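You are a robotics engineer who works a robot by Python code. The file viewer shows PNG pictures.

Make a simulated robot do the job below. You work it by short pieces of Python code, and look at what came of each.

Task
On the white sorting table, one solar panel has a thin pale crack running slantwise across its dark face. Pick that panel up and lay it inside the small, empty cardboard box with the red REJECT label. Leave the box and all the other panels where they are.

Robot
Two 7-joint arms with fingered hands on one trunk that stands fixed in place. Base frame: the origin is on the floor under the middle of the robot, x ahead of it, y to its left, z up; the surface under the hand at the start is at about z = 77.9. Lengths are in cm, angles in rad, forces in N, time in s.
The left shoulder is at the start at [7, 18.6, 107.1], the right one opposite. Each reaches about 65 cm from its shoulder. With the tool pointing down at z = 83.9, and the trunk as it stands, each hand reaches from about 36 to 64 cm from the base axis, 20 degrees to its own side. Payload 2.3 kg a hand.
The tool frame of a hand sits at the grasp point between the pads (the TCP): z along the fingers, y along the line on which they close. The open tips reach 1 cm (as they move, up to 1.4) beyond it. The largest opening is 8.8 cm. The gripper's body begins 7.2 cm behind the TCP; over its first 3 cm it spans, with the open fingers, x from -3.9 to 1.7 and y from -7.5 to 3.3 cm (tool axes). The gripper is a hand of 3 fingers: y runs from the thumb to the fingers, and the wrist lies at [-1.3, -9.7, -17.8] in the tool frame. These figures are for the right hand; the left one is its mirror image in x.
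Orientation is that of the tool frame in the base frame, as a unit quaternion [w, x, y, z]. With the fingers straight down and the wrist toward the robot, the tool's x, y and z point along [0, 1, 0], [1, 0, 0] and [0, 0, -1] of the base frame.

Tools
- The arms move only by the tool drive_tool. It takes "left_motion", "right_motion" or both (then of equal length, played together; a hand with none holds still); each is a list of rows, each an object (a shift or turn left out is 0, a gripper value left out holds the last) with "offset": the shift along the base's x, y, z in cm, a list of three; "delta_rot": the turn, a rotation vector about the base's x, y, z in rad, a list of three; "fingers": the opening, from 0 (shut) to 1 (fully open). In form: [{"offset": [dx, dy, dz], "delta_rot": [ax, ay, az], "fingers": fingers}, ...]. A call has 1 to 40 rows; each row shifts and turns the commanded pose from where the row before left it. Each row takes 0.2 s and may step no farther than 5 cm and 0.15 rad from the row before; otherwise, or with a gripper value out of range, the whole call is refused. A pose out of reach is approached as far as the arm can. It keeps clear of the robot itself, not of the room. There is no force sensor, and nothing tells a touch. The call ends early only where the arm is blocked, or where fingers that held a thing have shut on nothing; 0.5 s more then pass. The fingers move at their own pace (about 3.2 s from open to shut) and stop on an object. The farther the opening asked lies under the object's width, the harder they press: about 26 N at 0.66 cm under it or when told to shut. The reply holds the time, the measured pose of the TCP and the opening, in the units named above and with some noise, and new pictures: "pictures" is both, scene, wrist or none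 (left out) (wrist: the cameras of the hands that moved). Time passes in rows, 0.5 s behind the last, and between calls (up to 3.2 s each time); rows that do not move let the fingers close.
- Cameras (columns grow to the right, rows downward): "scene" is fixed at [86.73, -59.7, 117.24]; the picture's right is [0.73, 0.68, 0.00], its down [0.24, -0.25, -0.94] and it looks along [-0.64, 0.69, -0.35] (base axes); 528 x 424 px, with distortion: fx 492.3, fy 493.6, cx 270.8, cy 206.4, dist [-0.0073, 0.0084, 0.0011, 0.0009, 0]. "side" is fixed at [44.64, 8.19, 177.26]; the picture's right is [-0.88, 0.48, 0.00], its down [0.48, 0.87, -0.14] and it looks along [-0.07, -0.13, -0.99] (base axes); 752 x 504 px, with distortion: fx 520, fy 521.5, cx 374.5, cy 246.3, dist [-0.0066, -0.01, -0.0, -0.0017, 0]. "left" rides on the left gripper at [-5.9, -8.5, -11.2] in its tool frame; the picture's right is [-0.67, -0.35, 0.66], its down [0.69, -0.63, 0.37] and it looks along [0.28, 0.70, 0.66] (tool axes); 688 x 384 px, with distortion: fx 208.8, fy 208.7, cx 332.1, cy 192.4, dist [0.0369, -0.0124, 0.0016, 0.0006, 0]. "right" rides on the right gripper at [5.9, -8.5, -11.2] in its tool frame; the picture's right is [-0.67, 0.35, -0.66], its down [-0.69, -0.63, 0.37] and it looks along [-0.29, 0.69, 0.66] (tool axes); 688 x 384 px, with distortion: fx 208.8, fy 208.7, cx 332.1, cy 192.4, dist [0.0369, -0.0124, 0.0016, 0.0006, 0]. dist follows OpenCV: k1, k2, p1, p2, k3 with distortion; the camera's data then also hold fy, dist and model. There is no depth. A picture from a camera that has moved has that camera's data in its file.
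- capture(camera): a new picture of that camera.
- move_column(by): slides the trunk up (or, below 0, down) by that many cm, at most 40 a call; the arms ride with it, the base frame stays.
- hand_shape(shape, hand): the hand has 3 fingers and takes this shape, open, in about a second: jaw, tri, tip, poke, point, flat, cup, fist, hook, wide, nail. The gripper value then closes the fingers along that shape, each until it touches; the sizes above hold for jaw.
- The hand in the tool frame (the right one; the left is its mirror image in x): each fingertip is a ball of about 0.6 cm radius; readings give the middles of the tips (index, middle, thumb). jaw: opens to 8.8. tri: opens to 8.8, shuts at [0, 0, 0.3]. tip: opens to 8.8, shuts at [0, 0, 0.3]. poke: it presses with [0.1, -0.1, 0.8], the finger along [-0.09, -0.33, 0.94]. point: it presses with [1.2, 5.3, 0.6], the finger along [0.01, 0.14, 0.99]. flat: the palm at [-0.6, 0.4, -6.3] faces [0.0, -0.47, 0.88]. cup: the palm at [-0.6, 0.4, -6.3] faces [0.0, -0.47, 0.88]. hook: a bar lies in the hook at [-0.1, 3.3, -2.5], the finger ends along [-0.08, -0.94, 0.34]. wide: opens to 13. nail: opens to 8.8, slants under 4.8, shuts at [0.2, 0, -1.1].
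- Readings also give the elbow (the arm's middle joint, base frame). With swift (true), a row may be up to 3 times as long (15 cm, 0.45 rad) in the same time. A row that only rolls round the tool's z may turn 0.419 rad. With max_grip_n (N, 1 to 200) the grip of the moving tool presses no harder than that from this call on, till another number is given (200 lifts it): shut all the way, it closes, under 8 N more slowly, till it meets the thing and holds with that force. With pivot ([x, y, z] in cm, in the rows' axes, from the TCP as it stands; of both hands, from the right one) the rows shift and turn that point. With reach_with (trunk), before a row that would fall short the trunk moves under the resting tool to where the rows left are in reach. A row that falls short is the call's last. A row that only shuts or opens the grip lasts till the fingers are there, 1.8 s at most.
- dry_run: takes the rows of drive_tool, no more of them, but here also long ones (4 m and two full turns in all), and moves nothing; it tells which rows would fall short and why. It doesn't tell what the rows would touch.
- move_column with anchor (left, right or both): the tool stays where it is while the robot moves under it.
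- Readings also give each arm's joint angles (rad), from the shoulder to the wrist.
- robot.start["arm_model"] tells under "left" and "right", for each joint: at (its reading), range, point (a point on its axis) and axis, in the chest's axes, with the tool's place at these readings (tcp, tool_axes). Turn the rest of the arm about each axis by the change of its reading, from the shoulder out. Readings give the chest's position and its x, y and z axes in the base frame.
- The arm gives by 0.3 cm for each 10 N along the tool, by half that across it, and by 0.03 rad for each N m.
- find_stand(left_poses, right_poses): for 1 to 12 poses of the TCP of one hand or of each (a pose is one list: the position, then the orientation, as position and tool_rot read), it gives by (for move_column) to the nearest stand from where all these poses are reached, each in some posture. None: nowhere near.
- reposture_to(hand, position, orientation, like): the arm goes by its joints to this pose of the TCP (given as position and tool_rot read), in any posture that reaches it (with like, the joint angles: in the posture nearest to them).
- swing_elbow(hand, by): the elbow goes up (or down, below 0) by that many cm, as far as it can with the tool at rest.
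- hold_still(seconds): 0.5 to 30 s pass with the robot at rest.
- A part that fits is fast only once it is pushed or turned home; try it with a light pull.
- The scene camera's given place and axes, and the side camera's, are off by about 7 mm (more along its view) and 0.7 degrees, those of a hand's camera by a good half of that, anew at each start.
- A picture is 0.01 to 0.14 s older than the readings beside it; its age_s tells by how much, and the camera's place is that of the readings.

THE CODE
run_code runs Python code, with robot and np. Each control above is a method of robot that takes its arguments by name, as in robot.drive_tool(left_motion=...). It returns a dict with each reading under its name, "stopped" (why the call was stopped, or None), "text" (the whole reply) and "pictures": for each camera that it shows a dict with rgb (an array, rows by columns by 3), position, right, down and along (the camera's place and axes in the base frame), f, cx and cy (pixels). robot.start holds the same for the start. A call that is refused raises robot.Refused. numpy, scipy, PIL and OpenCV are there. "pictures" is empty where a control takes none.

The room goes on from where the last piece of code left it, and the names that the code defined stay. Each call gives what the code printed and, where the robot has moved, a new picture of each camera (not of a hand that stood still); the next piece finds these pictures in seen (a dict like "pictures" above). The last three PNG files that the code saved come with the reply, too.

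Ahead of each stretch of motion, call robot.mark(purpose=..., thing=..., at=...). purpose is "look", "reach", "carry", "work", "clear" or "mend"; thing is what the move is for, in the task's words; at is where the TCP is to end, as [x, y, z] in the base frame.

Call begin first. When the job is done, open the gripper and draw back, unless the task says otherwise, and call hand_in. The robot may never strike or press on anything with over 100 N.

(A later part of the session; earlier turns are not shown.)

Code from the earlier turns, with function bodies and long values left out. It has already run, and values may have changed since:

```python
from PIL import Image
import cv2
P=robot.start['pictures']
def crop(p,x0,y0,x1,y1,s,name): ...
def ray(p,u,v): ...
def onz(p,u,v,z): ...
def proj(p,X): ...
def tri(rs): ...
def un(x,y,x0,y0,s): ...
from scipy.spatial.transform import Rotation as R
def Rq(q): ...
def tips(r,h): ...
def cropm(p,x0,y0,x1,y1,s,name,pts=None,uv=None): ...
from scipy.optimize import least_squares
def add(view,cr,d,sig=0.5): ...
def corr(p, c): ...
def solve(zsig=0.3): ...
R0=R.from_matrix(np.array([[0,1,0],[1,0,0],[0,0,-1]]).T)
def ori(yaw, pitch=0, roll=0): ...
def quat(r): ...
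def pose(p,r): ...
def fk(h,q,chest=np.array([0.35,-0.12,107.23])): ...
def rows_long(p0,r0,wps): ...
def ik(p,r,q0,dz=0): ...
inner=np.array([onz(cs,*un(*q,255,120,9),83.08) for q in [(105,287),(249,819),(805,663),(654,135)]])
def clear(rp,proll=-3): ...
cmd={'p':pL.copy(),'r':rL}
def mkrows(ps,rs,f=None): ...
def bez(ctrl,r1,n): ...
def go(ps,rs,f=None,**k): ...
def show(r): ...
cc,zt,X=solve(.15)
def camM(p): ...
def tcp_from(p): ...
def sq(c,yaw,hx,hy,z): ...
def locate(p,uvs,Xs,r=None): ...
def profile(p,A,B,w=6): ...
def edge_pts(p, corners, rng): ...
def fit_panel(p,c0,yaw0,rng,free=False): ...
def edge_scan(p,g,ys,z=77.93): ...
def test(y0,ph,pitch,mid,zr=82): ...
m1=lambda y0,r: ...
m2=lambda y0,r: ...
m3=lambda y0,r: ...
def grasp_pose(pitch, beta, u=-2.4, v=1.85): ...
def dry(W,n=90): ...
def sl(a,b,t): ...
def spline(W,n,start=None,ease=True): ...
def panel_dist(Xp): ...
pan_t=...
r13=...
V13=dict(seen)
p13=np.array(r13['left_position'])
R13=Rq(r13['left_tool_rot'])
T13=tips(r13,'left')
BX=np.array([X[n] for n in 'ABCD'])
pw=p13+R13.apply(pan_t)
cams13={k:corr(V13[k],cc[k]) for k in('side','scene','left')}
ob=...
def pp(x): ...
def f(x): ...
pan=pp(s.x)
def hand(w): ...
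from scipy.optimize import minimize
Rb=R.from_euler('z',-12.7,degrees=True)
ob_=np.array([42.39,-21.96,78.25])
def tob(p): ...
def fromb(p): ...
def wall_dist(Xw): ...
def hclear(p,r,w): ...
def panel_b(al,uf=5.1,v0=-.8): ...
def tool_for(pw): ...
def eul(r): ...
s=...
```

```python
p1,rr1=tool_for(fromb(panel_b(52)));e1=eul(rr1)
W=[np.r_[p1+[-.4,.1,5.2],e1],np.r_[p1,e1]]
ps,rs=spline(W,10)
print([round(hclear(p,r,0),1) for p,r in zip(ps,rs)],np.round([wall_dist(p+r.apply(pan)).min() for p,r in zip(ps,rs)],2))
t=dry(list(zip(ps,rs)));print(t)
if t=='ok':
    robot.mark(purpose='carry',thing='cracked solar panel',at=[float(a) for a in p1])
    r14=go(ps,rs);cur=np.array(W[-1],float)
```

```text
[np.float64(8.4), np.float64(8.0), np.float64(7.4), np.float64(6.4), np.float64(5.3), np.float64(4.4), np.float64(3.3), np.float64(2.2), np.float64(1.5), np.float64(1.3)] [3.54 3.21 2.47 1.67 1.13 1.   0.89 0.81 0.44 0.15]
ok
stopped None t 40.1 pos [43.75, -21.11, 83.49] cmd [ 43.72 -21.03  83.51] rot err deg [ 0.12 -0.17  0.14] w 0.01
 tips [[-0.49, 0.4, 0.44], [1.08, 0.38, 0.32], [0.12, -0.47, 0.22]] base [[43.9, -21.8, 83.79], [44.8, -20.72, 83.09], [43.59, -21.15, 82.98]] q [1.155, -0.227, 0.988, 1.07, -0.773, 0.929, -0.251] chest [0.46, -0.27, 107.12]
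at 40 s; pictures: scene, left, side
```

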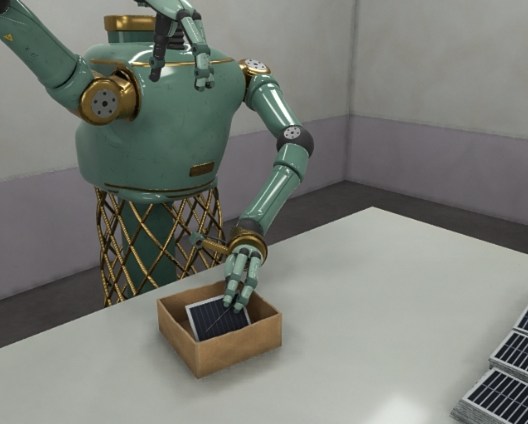

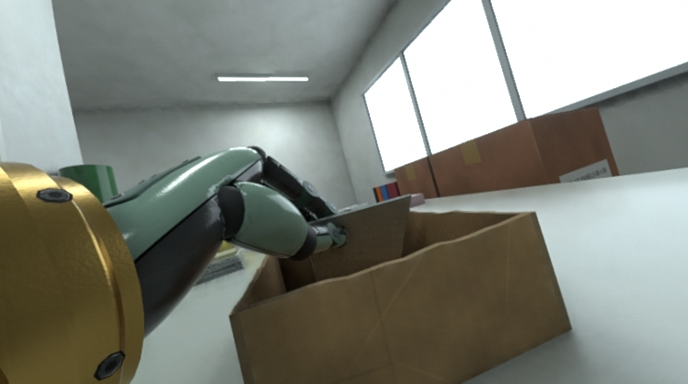

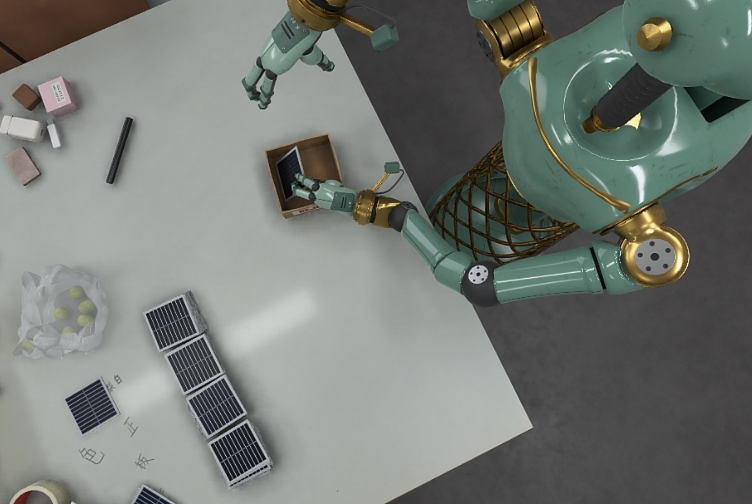

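```python
V14=dict(seen);p14=np.array(r14['left_position']);R14=Rq(r14['left_tool_rot']);pw=p14+R14.apply(pan)
cropm(corr(V14['side'],cc['side']),255,120,420,240,6,'a.png',np.vstack([pw,BX]))
def pdist(Xw,al,uf=5.1,v0=-.85):
    q=tob(Xw)-[uf,v0,.1];a=np.radians(al);s=-q[:,0]*np.cos(a)+q[:,2]*np.sin(a);n=q[:,0]*np.sin(a)+q[:,2]*np.cos(a)
    return np.linalg.norm(np.maximum(np.abs(np.c_[s-3.95,q[:,1],n])-[3.95,3.95,.11],0),axis=1)
def tw(tb,e,w): return np.r_[fromb(np.array(tb))-ori(*e).apply([0,-.55-w/2,.3]),e]
wo=2.0
W2=[tw([.25,1,4.15],[-10,42,42],1.4),tw([-1.2,.9,2.9],[-16,30,37],wo),tw([-2.3,.7,1.8],[-25,19,32],wo),tw([-3.5,.6,1.25],[-32,10,28],wo)]
n=16;ps2,rs2=spline(W2,n)
ws=np.minimum(wo,np.arange(1,n+1)*.45);al=52
for p,r,w in zip(ps2,rs2,ws):
    H=hand(w);Hw=p+r.apply(H[:,:3]);th=slice(0,16);fi=slice(16,40)
    while al<70 and (pdist(Hw[th],al)-H[th,3]+.1).min()<0: al+=.5
    while al>0 and (pdist(Hw[th],al-.5)-H[th,3]+.1).min()>0: al-=.5
    print(p,round(w,1),'angle',al,'finger gap',round((pdist(Hw[fi],al)-H[fi,3]).min(),2),'walls',round(hclear(p,r,w),2),tob(Hw[0]))
print(dry(list(zip(ps2,rs2))+[(ps2[-1]+[0,1.5,7],rs2[-1]),([41,-8,94],ori(-25,10,20))]))
```

```text
[ 43.72 -21.03  83.5 ] 0.4 angle 51.5 finger gap 0.09 walls 1.26 [0.72 0.98 4.55]
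[ 43.7  -21.    83.48] 0.9 angle 49.5 finger gap 0.52 walls 1.3 [0.52 0.99 4.37]
[ 43.66 -20.98  83.4 ] 1.4 angle 46.5 finger gap 0.94 walls 1.37 [0.27 1.   4.17]
[ 43.52 -20.98  83.21] 1.8 angle 42.0 finger gap 1.32 walls 1.4 [-0.09  0.98  3.87]
[ 43.23 -20.98  82.86] 2.0 angle 37.5 finger gap 1.32 walls 1.26 [-0.52  0.95  3.52]
[ 42.9  -20.98  82.45] 2.0 angle 33.5 finger gap 1.09 walls 1.08 [-0.9   0.92  3.17]
[ 42.6  -20.98  82.08] 2.0 angle 31.0 finger gap 0.77 walls 0.91 [-1.25  0.9   2.85]
[ 42.35 -21.03  81.72] 2.0 angle 28.5 finger gap 0.49 walls 0.81 [-1.54  0.86  2.56]
[ 42.1  -21.1   81.36] 2.0 angle 26.0 finger gap 0.21 walls 0.71 [-1.8   0.79  2.25]
[ 41.84 -21.18  81.02] 2.0 angle 23.0 finger gap -0.02 walls 0.63 [-2.08  0.73  1.98]
[ 41.54 -21.22  80.72] 2.0 angle 20.0 finger gap -0.21 walls 0.54 [-2.38  0.69  1.75]
[ 41.21 -21.24  80.47] 2.0 angle 17.0 finger gap -0.37 walls 0.43 [-2.73  0.66  1.55]
[ 40.88 -21.26  80.26] 2.0 angle 13.0 finger gap -0.35 walls 0.28 [-3.05  0.63  1.4 ]
[ 40.64 -21.27  80.13] 2.0 angle 0.0 finger gap 0.62 walls 0.17 [-3.3   0.61  1.31]
[ 40.49 -21.27  80.05] 2.0 angle 0.0 finger gap 0.52 walls 0.09 [-3.45  0.6   1.27]
[ 40.44 -21.27  80.03] 2.0 angle 0.0 finger gap 0.49 walls 0.07 [-3.5   0.6   1.25]
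ok
at 40 s; pictures: scene, side, a.png
```

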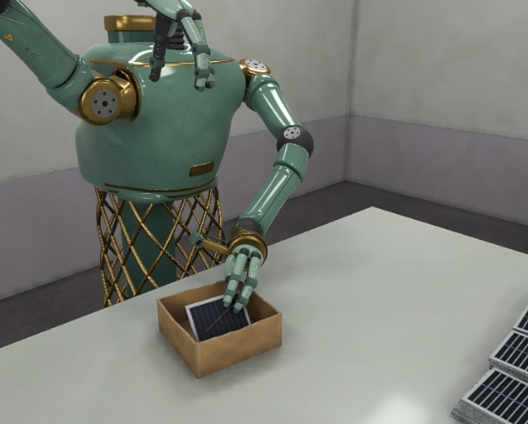

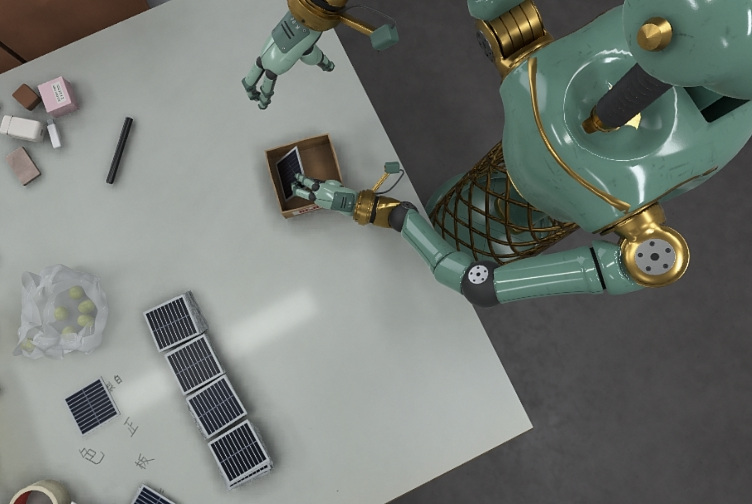

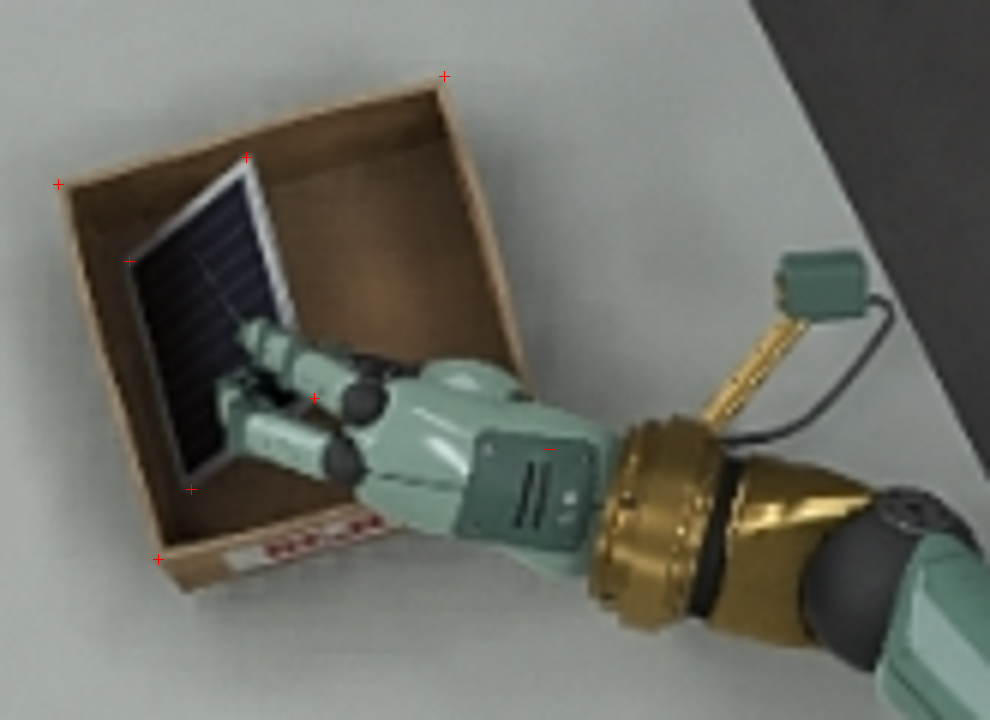

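```python
def sim(W2,n,wo,pr=False):
    ps2,rs2=spline(W2,n);ws=np.minimum(wo,np.arange(1,n+1)*.45);al=52;o=[]
    for p,r,w in zip(ps2,rs2,ws):
        H=hand(w);Hw=p+r.apply(H[:,:3]);th=slice(0,16);fi=slice(16,40)
        while al<70 and (pdist(Hw[th],al)-H[th,3]+.1).min()<0: al+=.5
        while al>0 and (pdist(Hw[th],al-.5)-H[th,3]+.1).min()>0: al-=.5
        o.append([al,(pdist(Hw[fi],al)-H[fi,3]).min(),hclear(p,r,w)])
    return ps2,rs2,ws,np.array(o)
wo=2.4
for e3,e4 in (([-25,21,40],[-33,11,38]),([-27,23,42],[-37,15,41]),([-25,19,38],[-33,8,34])):
    W2=[tw([.25,1,4.15],[-10,43,43],1.4),tw([-1.3,.9,3.1],[-17,32,41],wo),tw([-2.4,.7,2.3],e3,wo),tw([-3.6,.6,1.8],e4,wo)]
    ps2,rs2,ws,o=sim(W2,16,wo);print(o.T,dry(list(zip(ps2,rs2))+[(ps2[-1]+[0,1.5,7],rs2[-1]),([41,-8,94],ori(-25,10,20))]))
```

```text
[[51.5  49.   46.   41.5  36.   33.   30.5  28.5  26.   23.5  21.   17.5
   0.    0.    0.    0.  ]
 [ 0.08  0.55  0.93  1.28  1.56  1.41  1.19  0.91  0.68  0.46  0.25  0.16
   1.34  1.17  1.07  1.03]
 [ 1.25  1.27  1.31  1.29  1.15  1.03  0.95  0.88  0.83  0.77  0.69  0.6
   0.52  0.45  0.41  0.4 ]] ok
[[51.5  49.   46.   41.5  36.   33.   30.5  28.5  26.   23.5  21.   18.
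   0.    0.    0.    0.  ]
 [ 0.08  0.54  0.93  1.27  1.54  1.39  1.18  0.93  0.73  0.54  0.37  0.25
   1.52  1.36  1.27  1.24]
 [ 1.25  1.27  1.31  1.3   1.16  1.03  0.94  0.86  0.8   0.74  0.69  0.62
   0.53  0.46  0.42  0.4 ]] ok
[[51.5  49.   45.5  41.   35.5  32.5  30.   28.   25.5  23.5  21.   17.5
   0.    0.    0.    0.  ]
 [ 0.08  0.54  0.97  1.28  1.52  1.36  1.12  0.85  0.61  0.35  0.14  0.04
   1.21  1.04  0.93  0.9 ]
 [ 1.25  1.27  1.31  1.28  1.13  1.01  0.95  0.93  0.91  0.86  0.8   0.73
   0.65  0.59  0.55  0.54]] ok
at 40 s; pictures: scene, side
```

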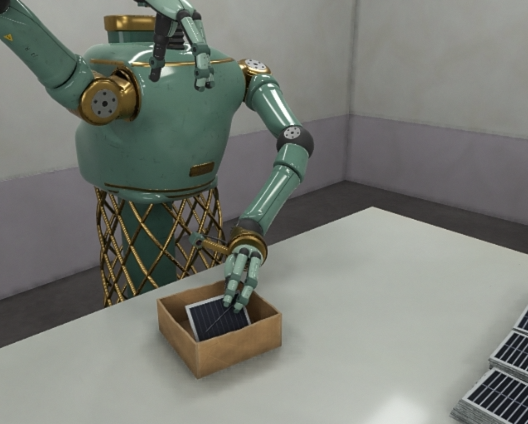

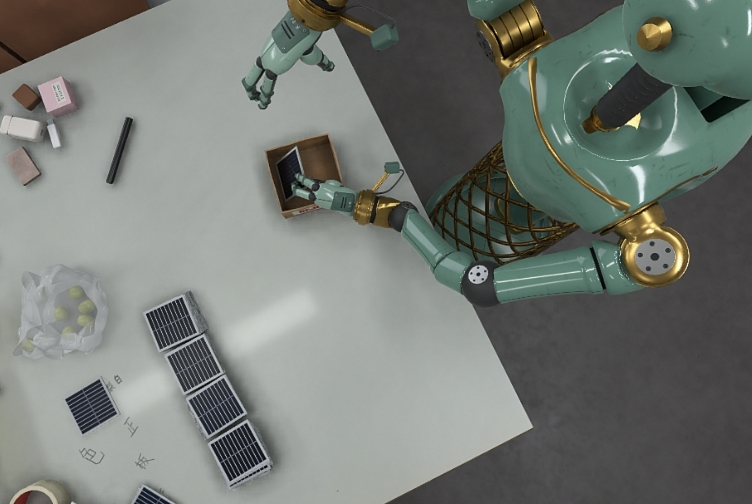

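```python
W2=[tw([.25,1,4.15],[-10,43,43],1.4),tw([-1.3,.9,3.1],[-17,32,41],wo),tw([-2.4,.7,2.3],[-27,23,42],wo),tw([-3.6,.6,1.8],[-37,14,41],wo)]
ps2,rs2,ws,o=sim(W2,14,wo)
robot.mark(purpose='carry',thing='cracked solar panel',at=[float(a) for a in ps2[-1]])
fs=[1.3/8.8]+[min(wo,1.3+.4*(i+1))/8.8 for i in range(14)]
r15=go([cmd['p']]+ps2,[cmd['r']]+rs2,fs);cur=np.array(W2[-1],float)
```

```text
stopped None t 44.6 pos [40.61, -21.42, 80.66] cmd [ 40.44 -21.41  80.69] rot err deg [-0.03  0.02 -0.23] w 2.32
 tips [[-0.54, 1.76, 0.37], [0.91, 1.8, 0.33], [0.0, -1.86, 0.27]] base [[41.56, -22.96, 81.16], [42.45, -22.23, 80.27], [39.1, -20.5, 80.01]] q [1.206, -0.134, 1.333, 0.93, -0.892, -0.148, -0.14] chest [0.42, -0.27, 106.9]
at 45 s; pictures: scene, left, side
```

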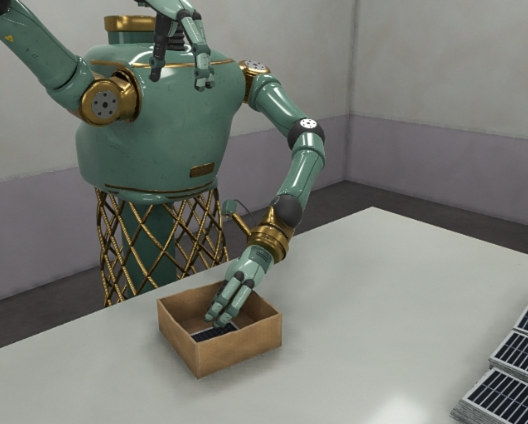

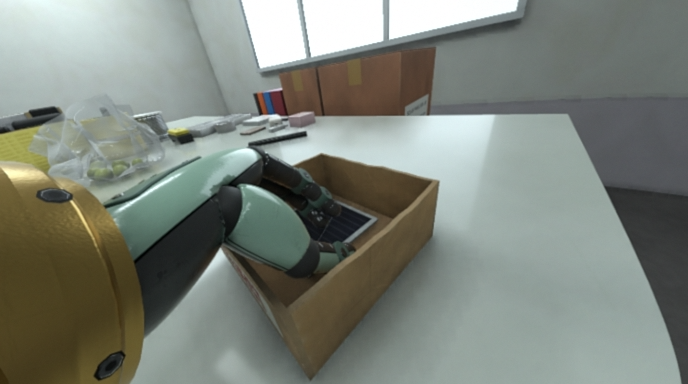

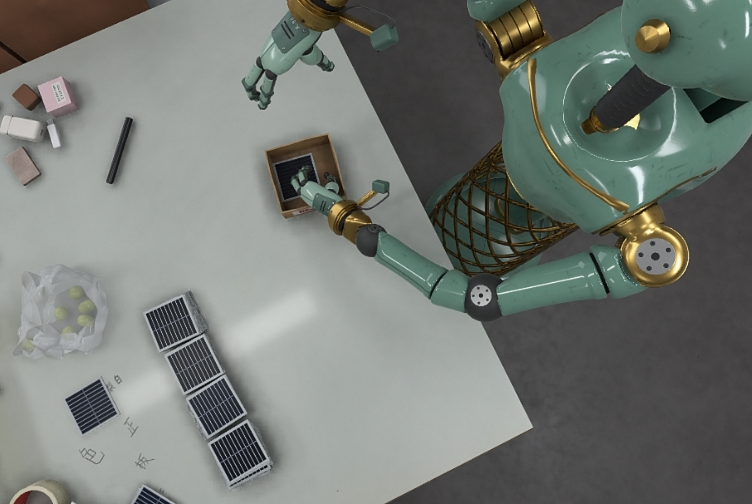

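```python
V15=dict(seen);flat=fromb(panel_b(0))
cropm(corr(V15['side'],cc['side']),255,120,375,240,8,'a.png',np.vstack([flat,BX]))
cropm(corr(V15['scene'],cc['scene']),145,265,295,390,7,'b.png',np.vstack([flat,BX]))
W3=[np.r_[cur[:3]+[.4,1.2,5],cur[3:]],[42,-6,94,-22,8,22]]
ps,rs=spline(W3,13);ws=[wo]*5+list(np.linspace(wo,8.8,9)[1:])
print([round(float(hclear(p,r,w)),1) for p,r,w in zip(ps,rs,ws)],dry(list(zip(ps,rs))))
```

```text
[0.6, 0.9, 1.6, 2.6, 3.8, 4.7, 5.9, 7.2, 8.9, 10.7, 12.2, 13.0, 13.3] ok
at 45 s; pictures: scene, side, a.png, b.png
```

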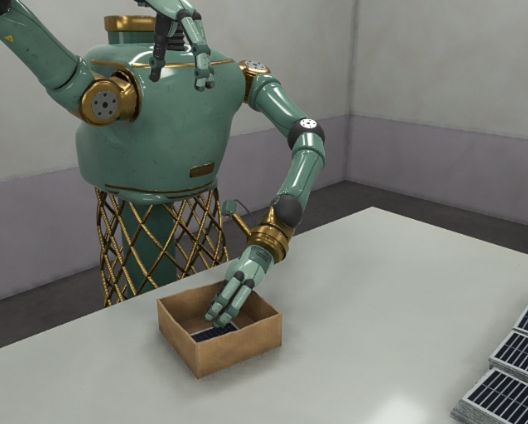

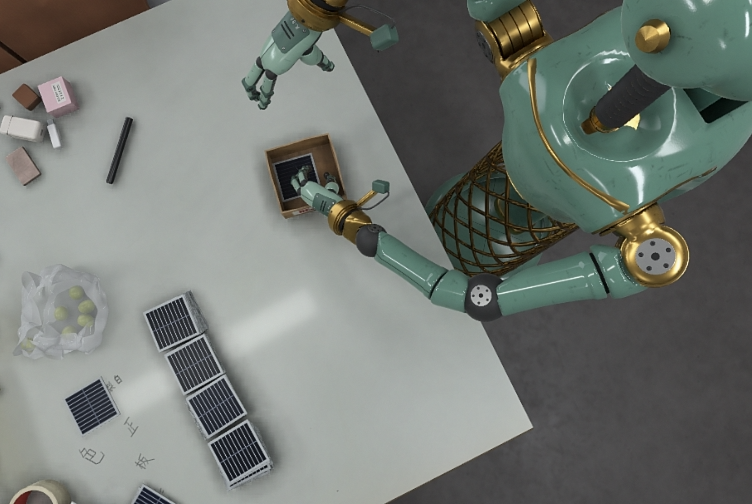

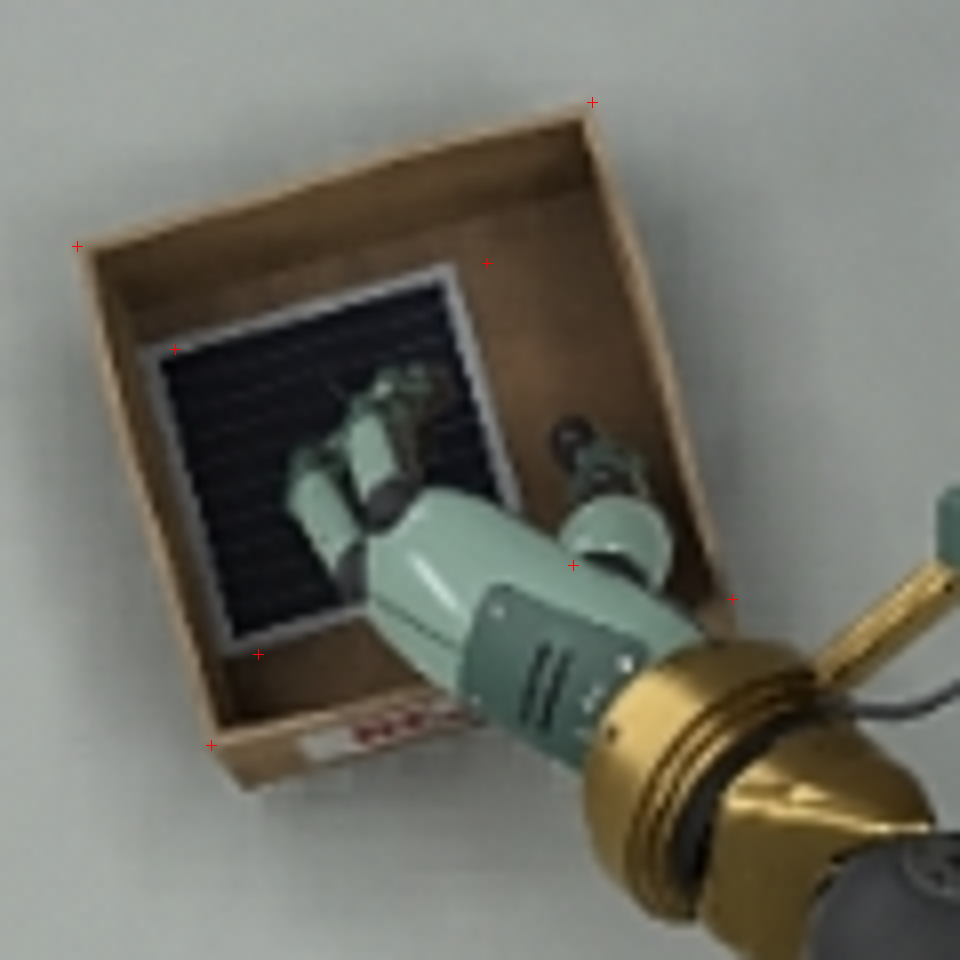

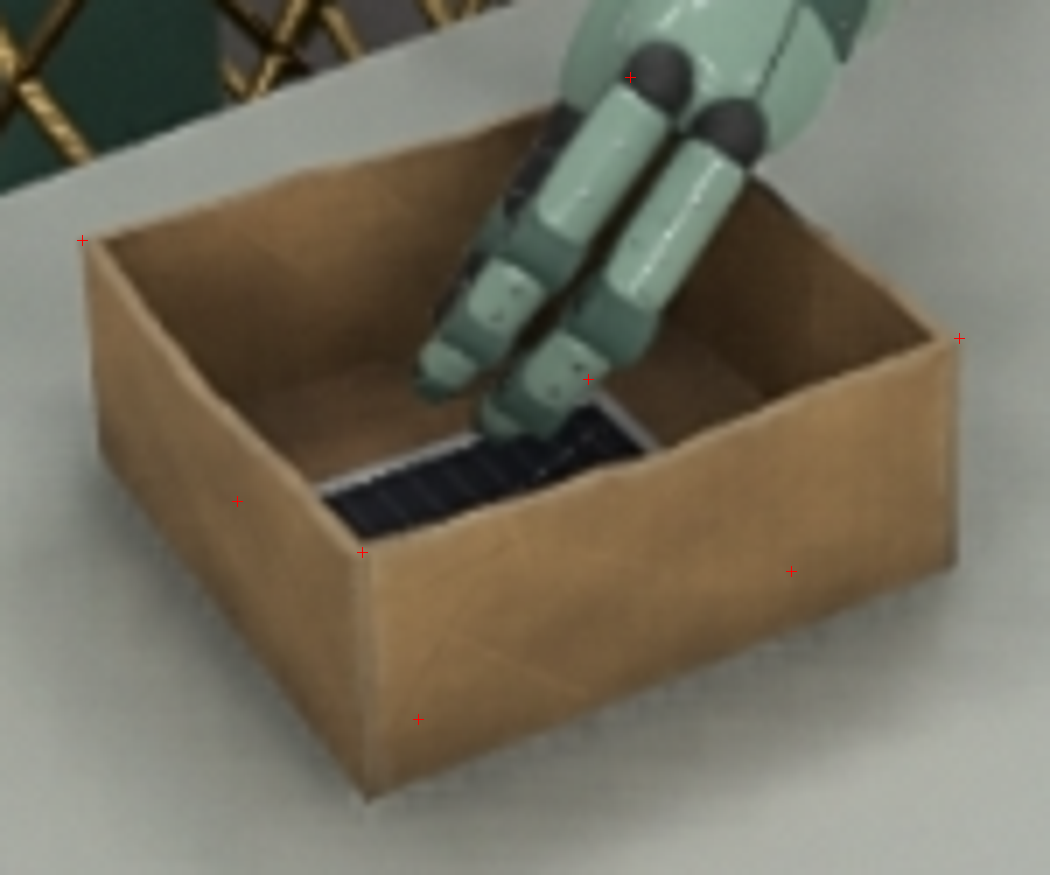

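```python
robot.mark(purpose='clear',thing='cracked solar panel',at=[42,-6,94])
r16=go(ps,rs,[min(1,w/8.8) for w in ws]);cur=np.array(W3[-1],float)
F=robot.capture(camera='side')['pictures']['side']
Image.fromarray(np.hstack([cropm(corr(p,cc['side']),255,120,360,230,6,None,BX) for p in(P['side'],F)])).save('a.png')
d=np.abs(F['rgb'].astype(float)*P['side']['rgb'][:,:250].mean()/F['rgb'][:,:250].mean()-P['side']['rgb']).mean(2)
Image.fromarray(np.clip(d*4,0,255).astype('uint8')).save('b.png')
```

```text
stopped None t 48.3 pos [42.0, -5.93, 94.01] cmd [42. -6. 94.] rot err deg [-0.27 -0.01 -0.19] w 8.19
 tips [[-0.55, 4.83, 0.17], [1.04, 5.1, 0.46], [-0.03, -4.97, 0.07]] base [[46.21, -8.26, 94.74], [47.08, -7.15, 93.92], [37.43, -4.13, 93.26]] q [2.468, -0.045, 0.536, 1.894, -0.3, 0.187, 0.368] chest [0.43, -0.26, 107.04]
at 48 s; pictures: scene, left, side, a.png, b.png
```

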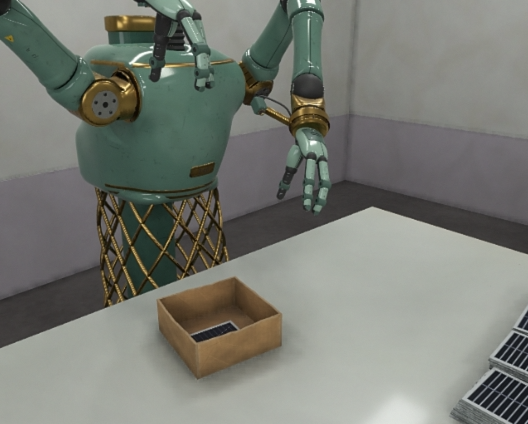

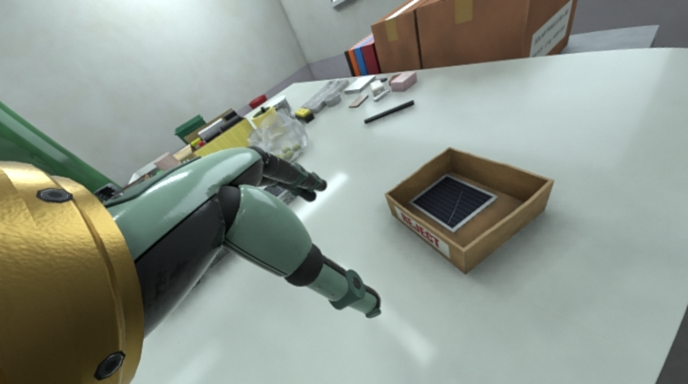

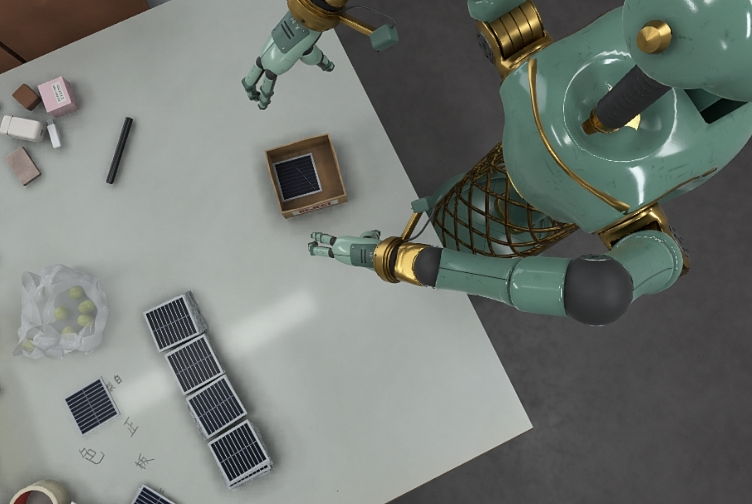

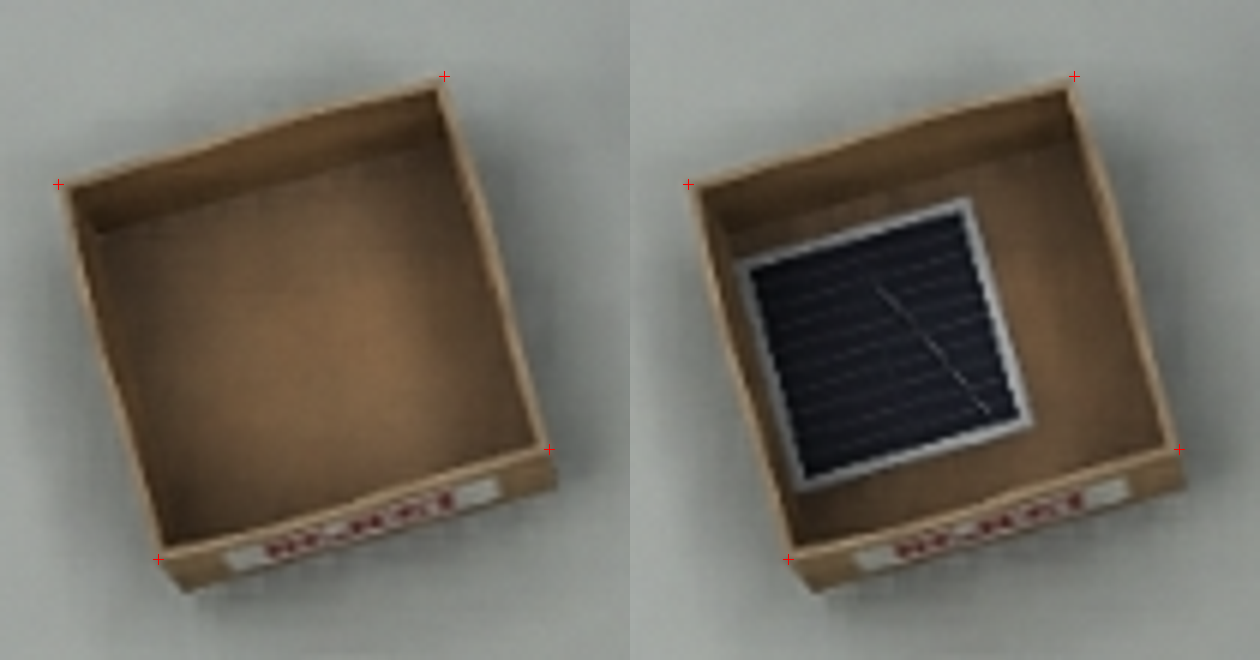

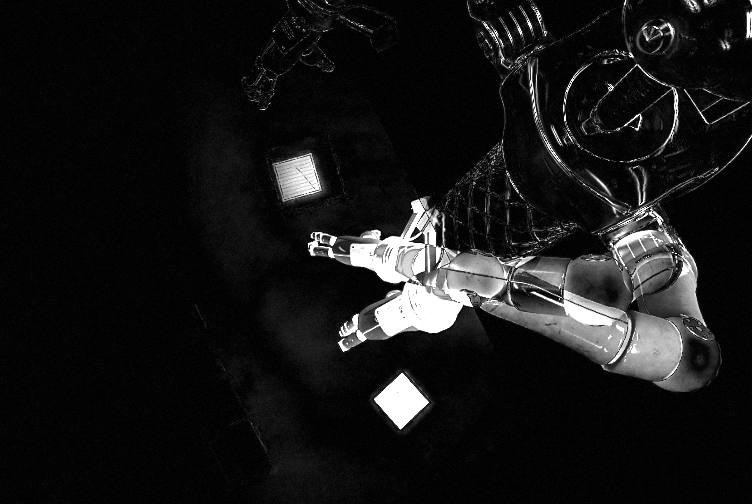

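Request:
hand_in()

```text
Handed in.
```

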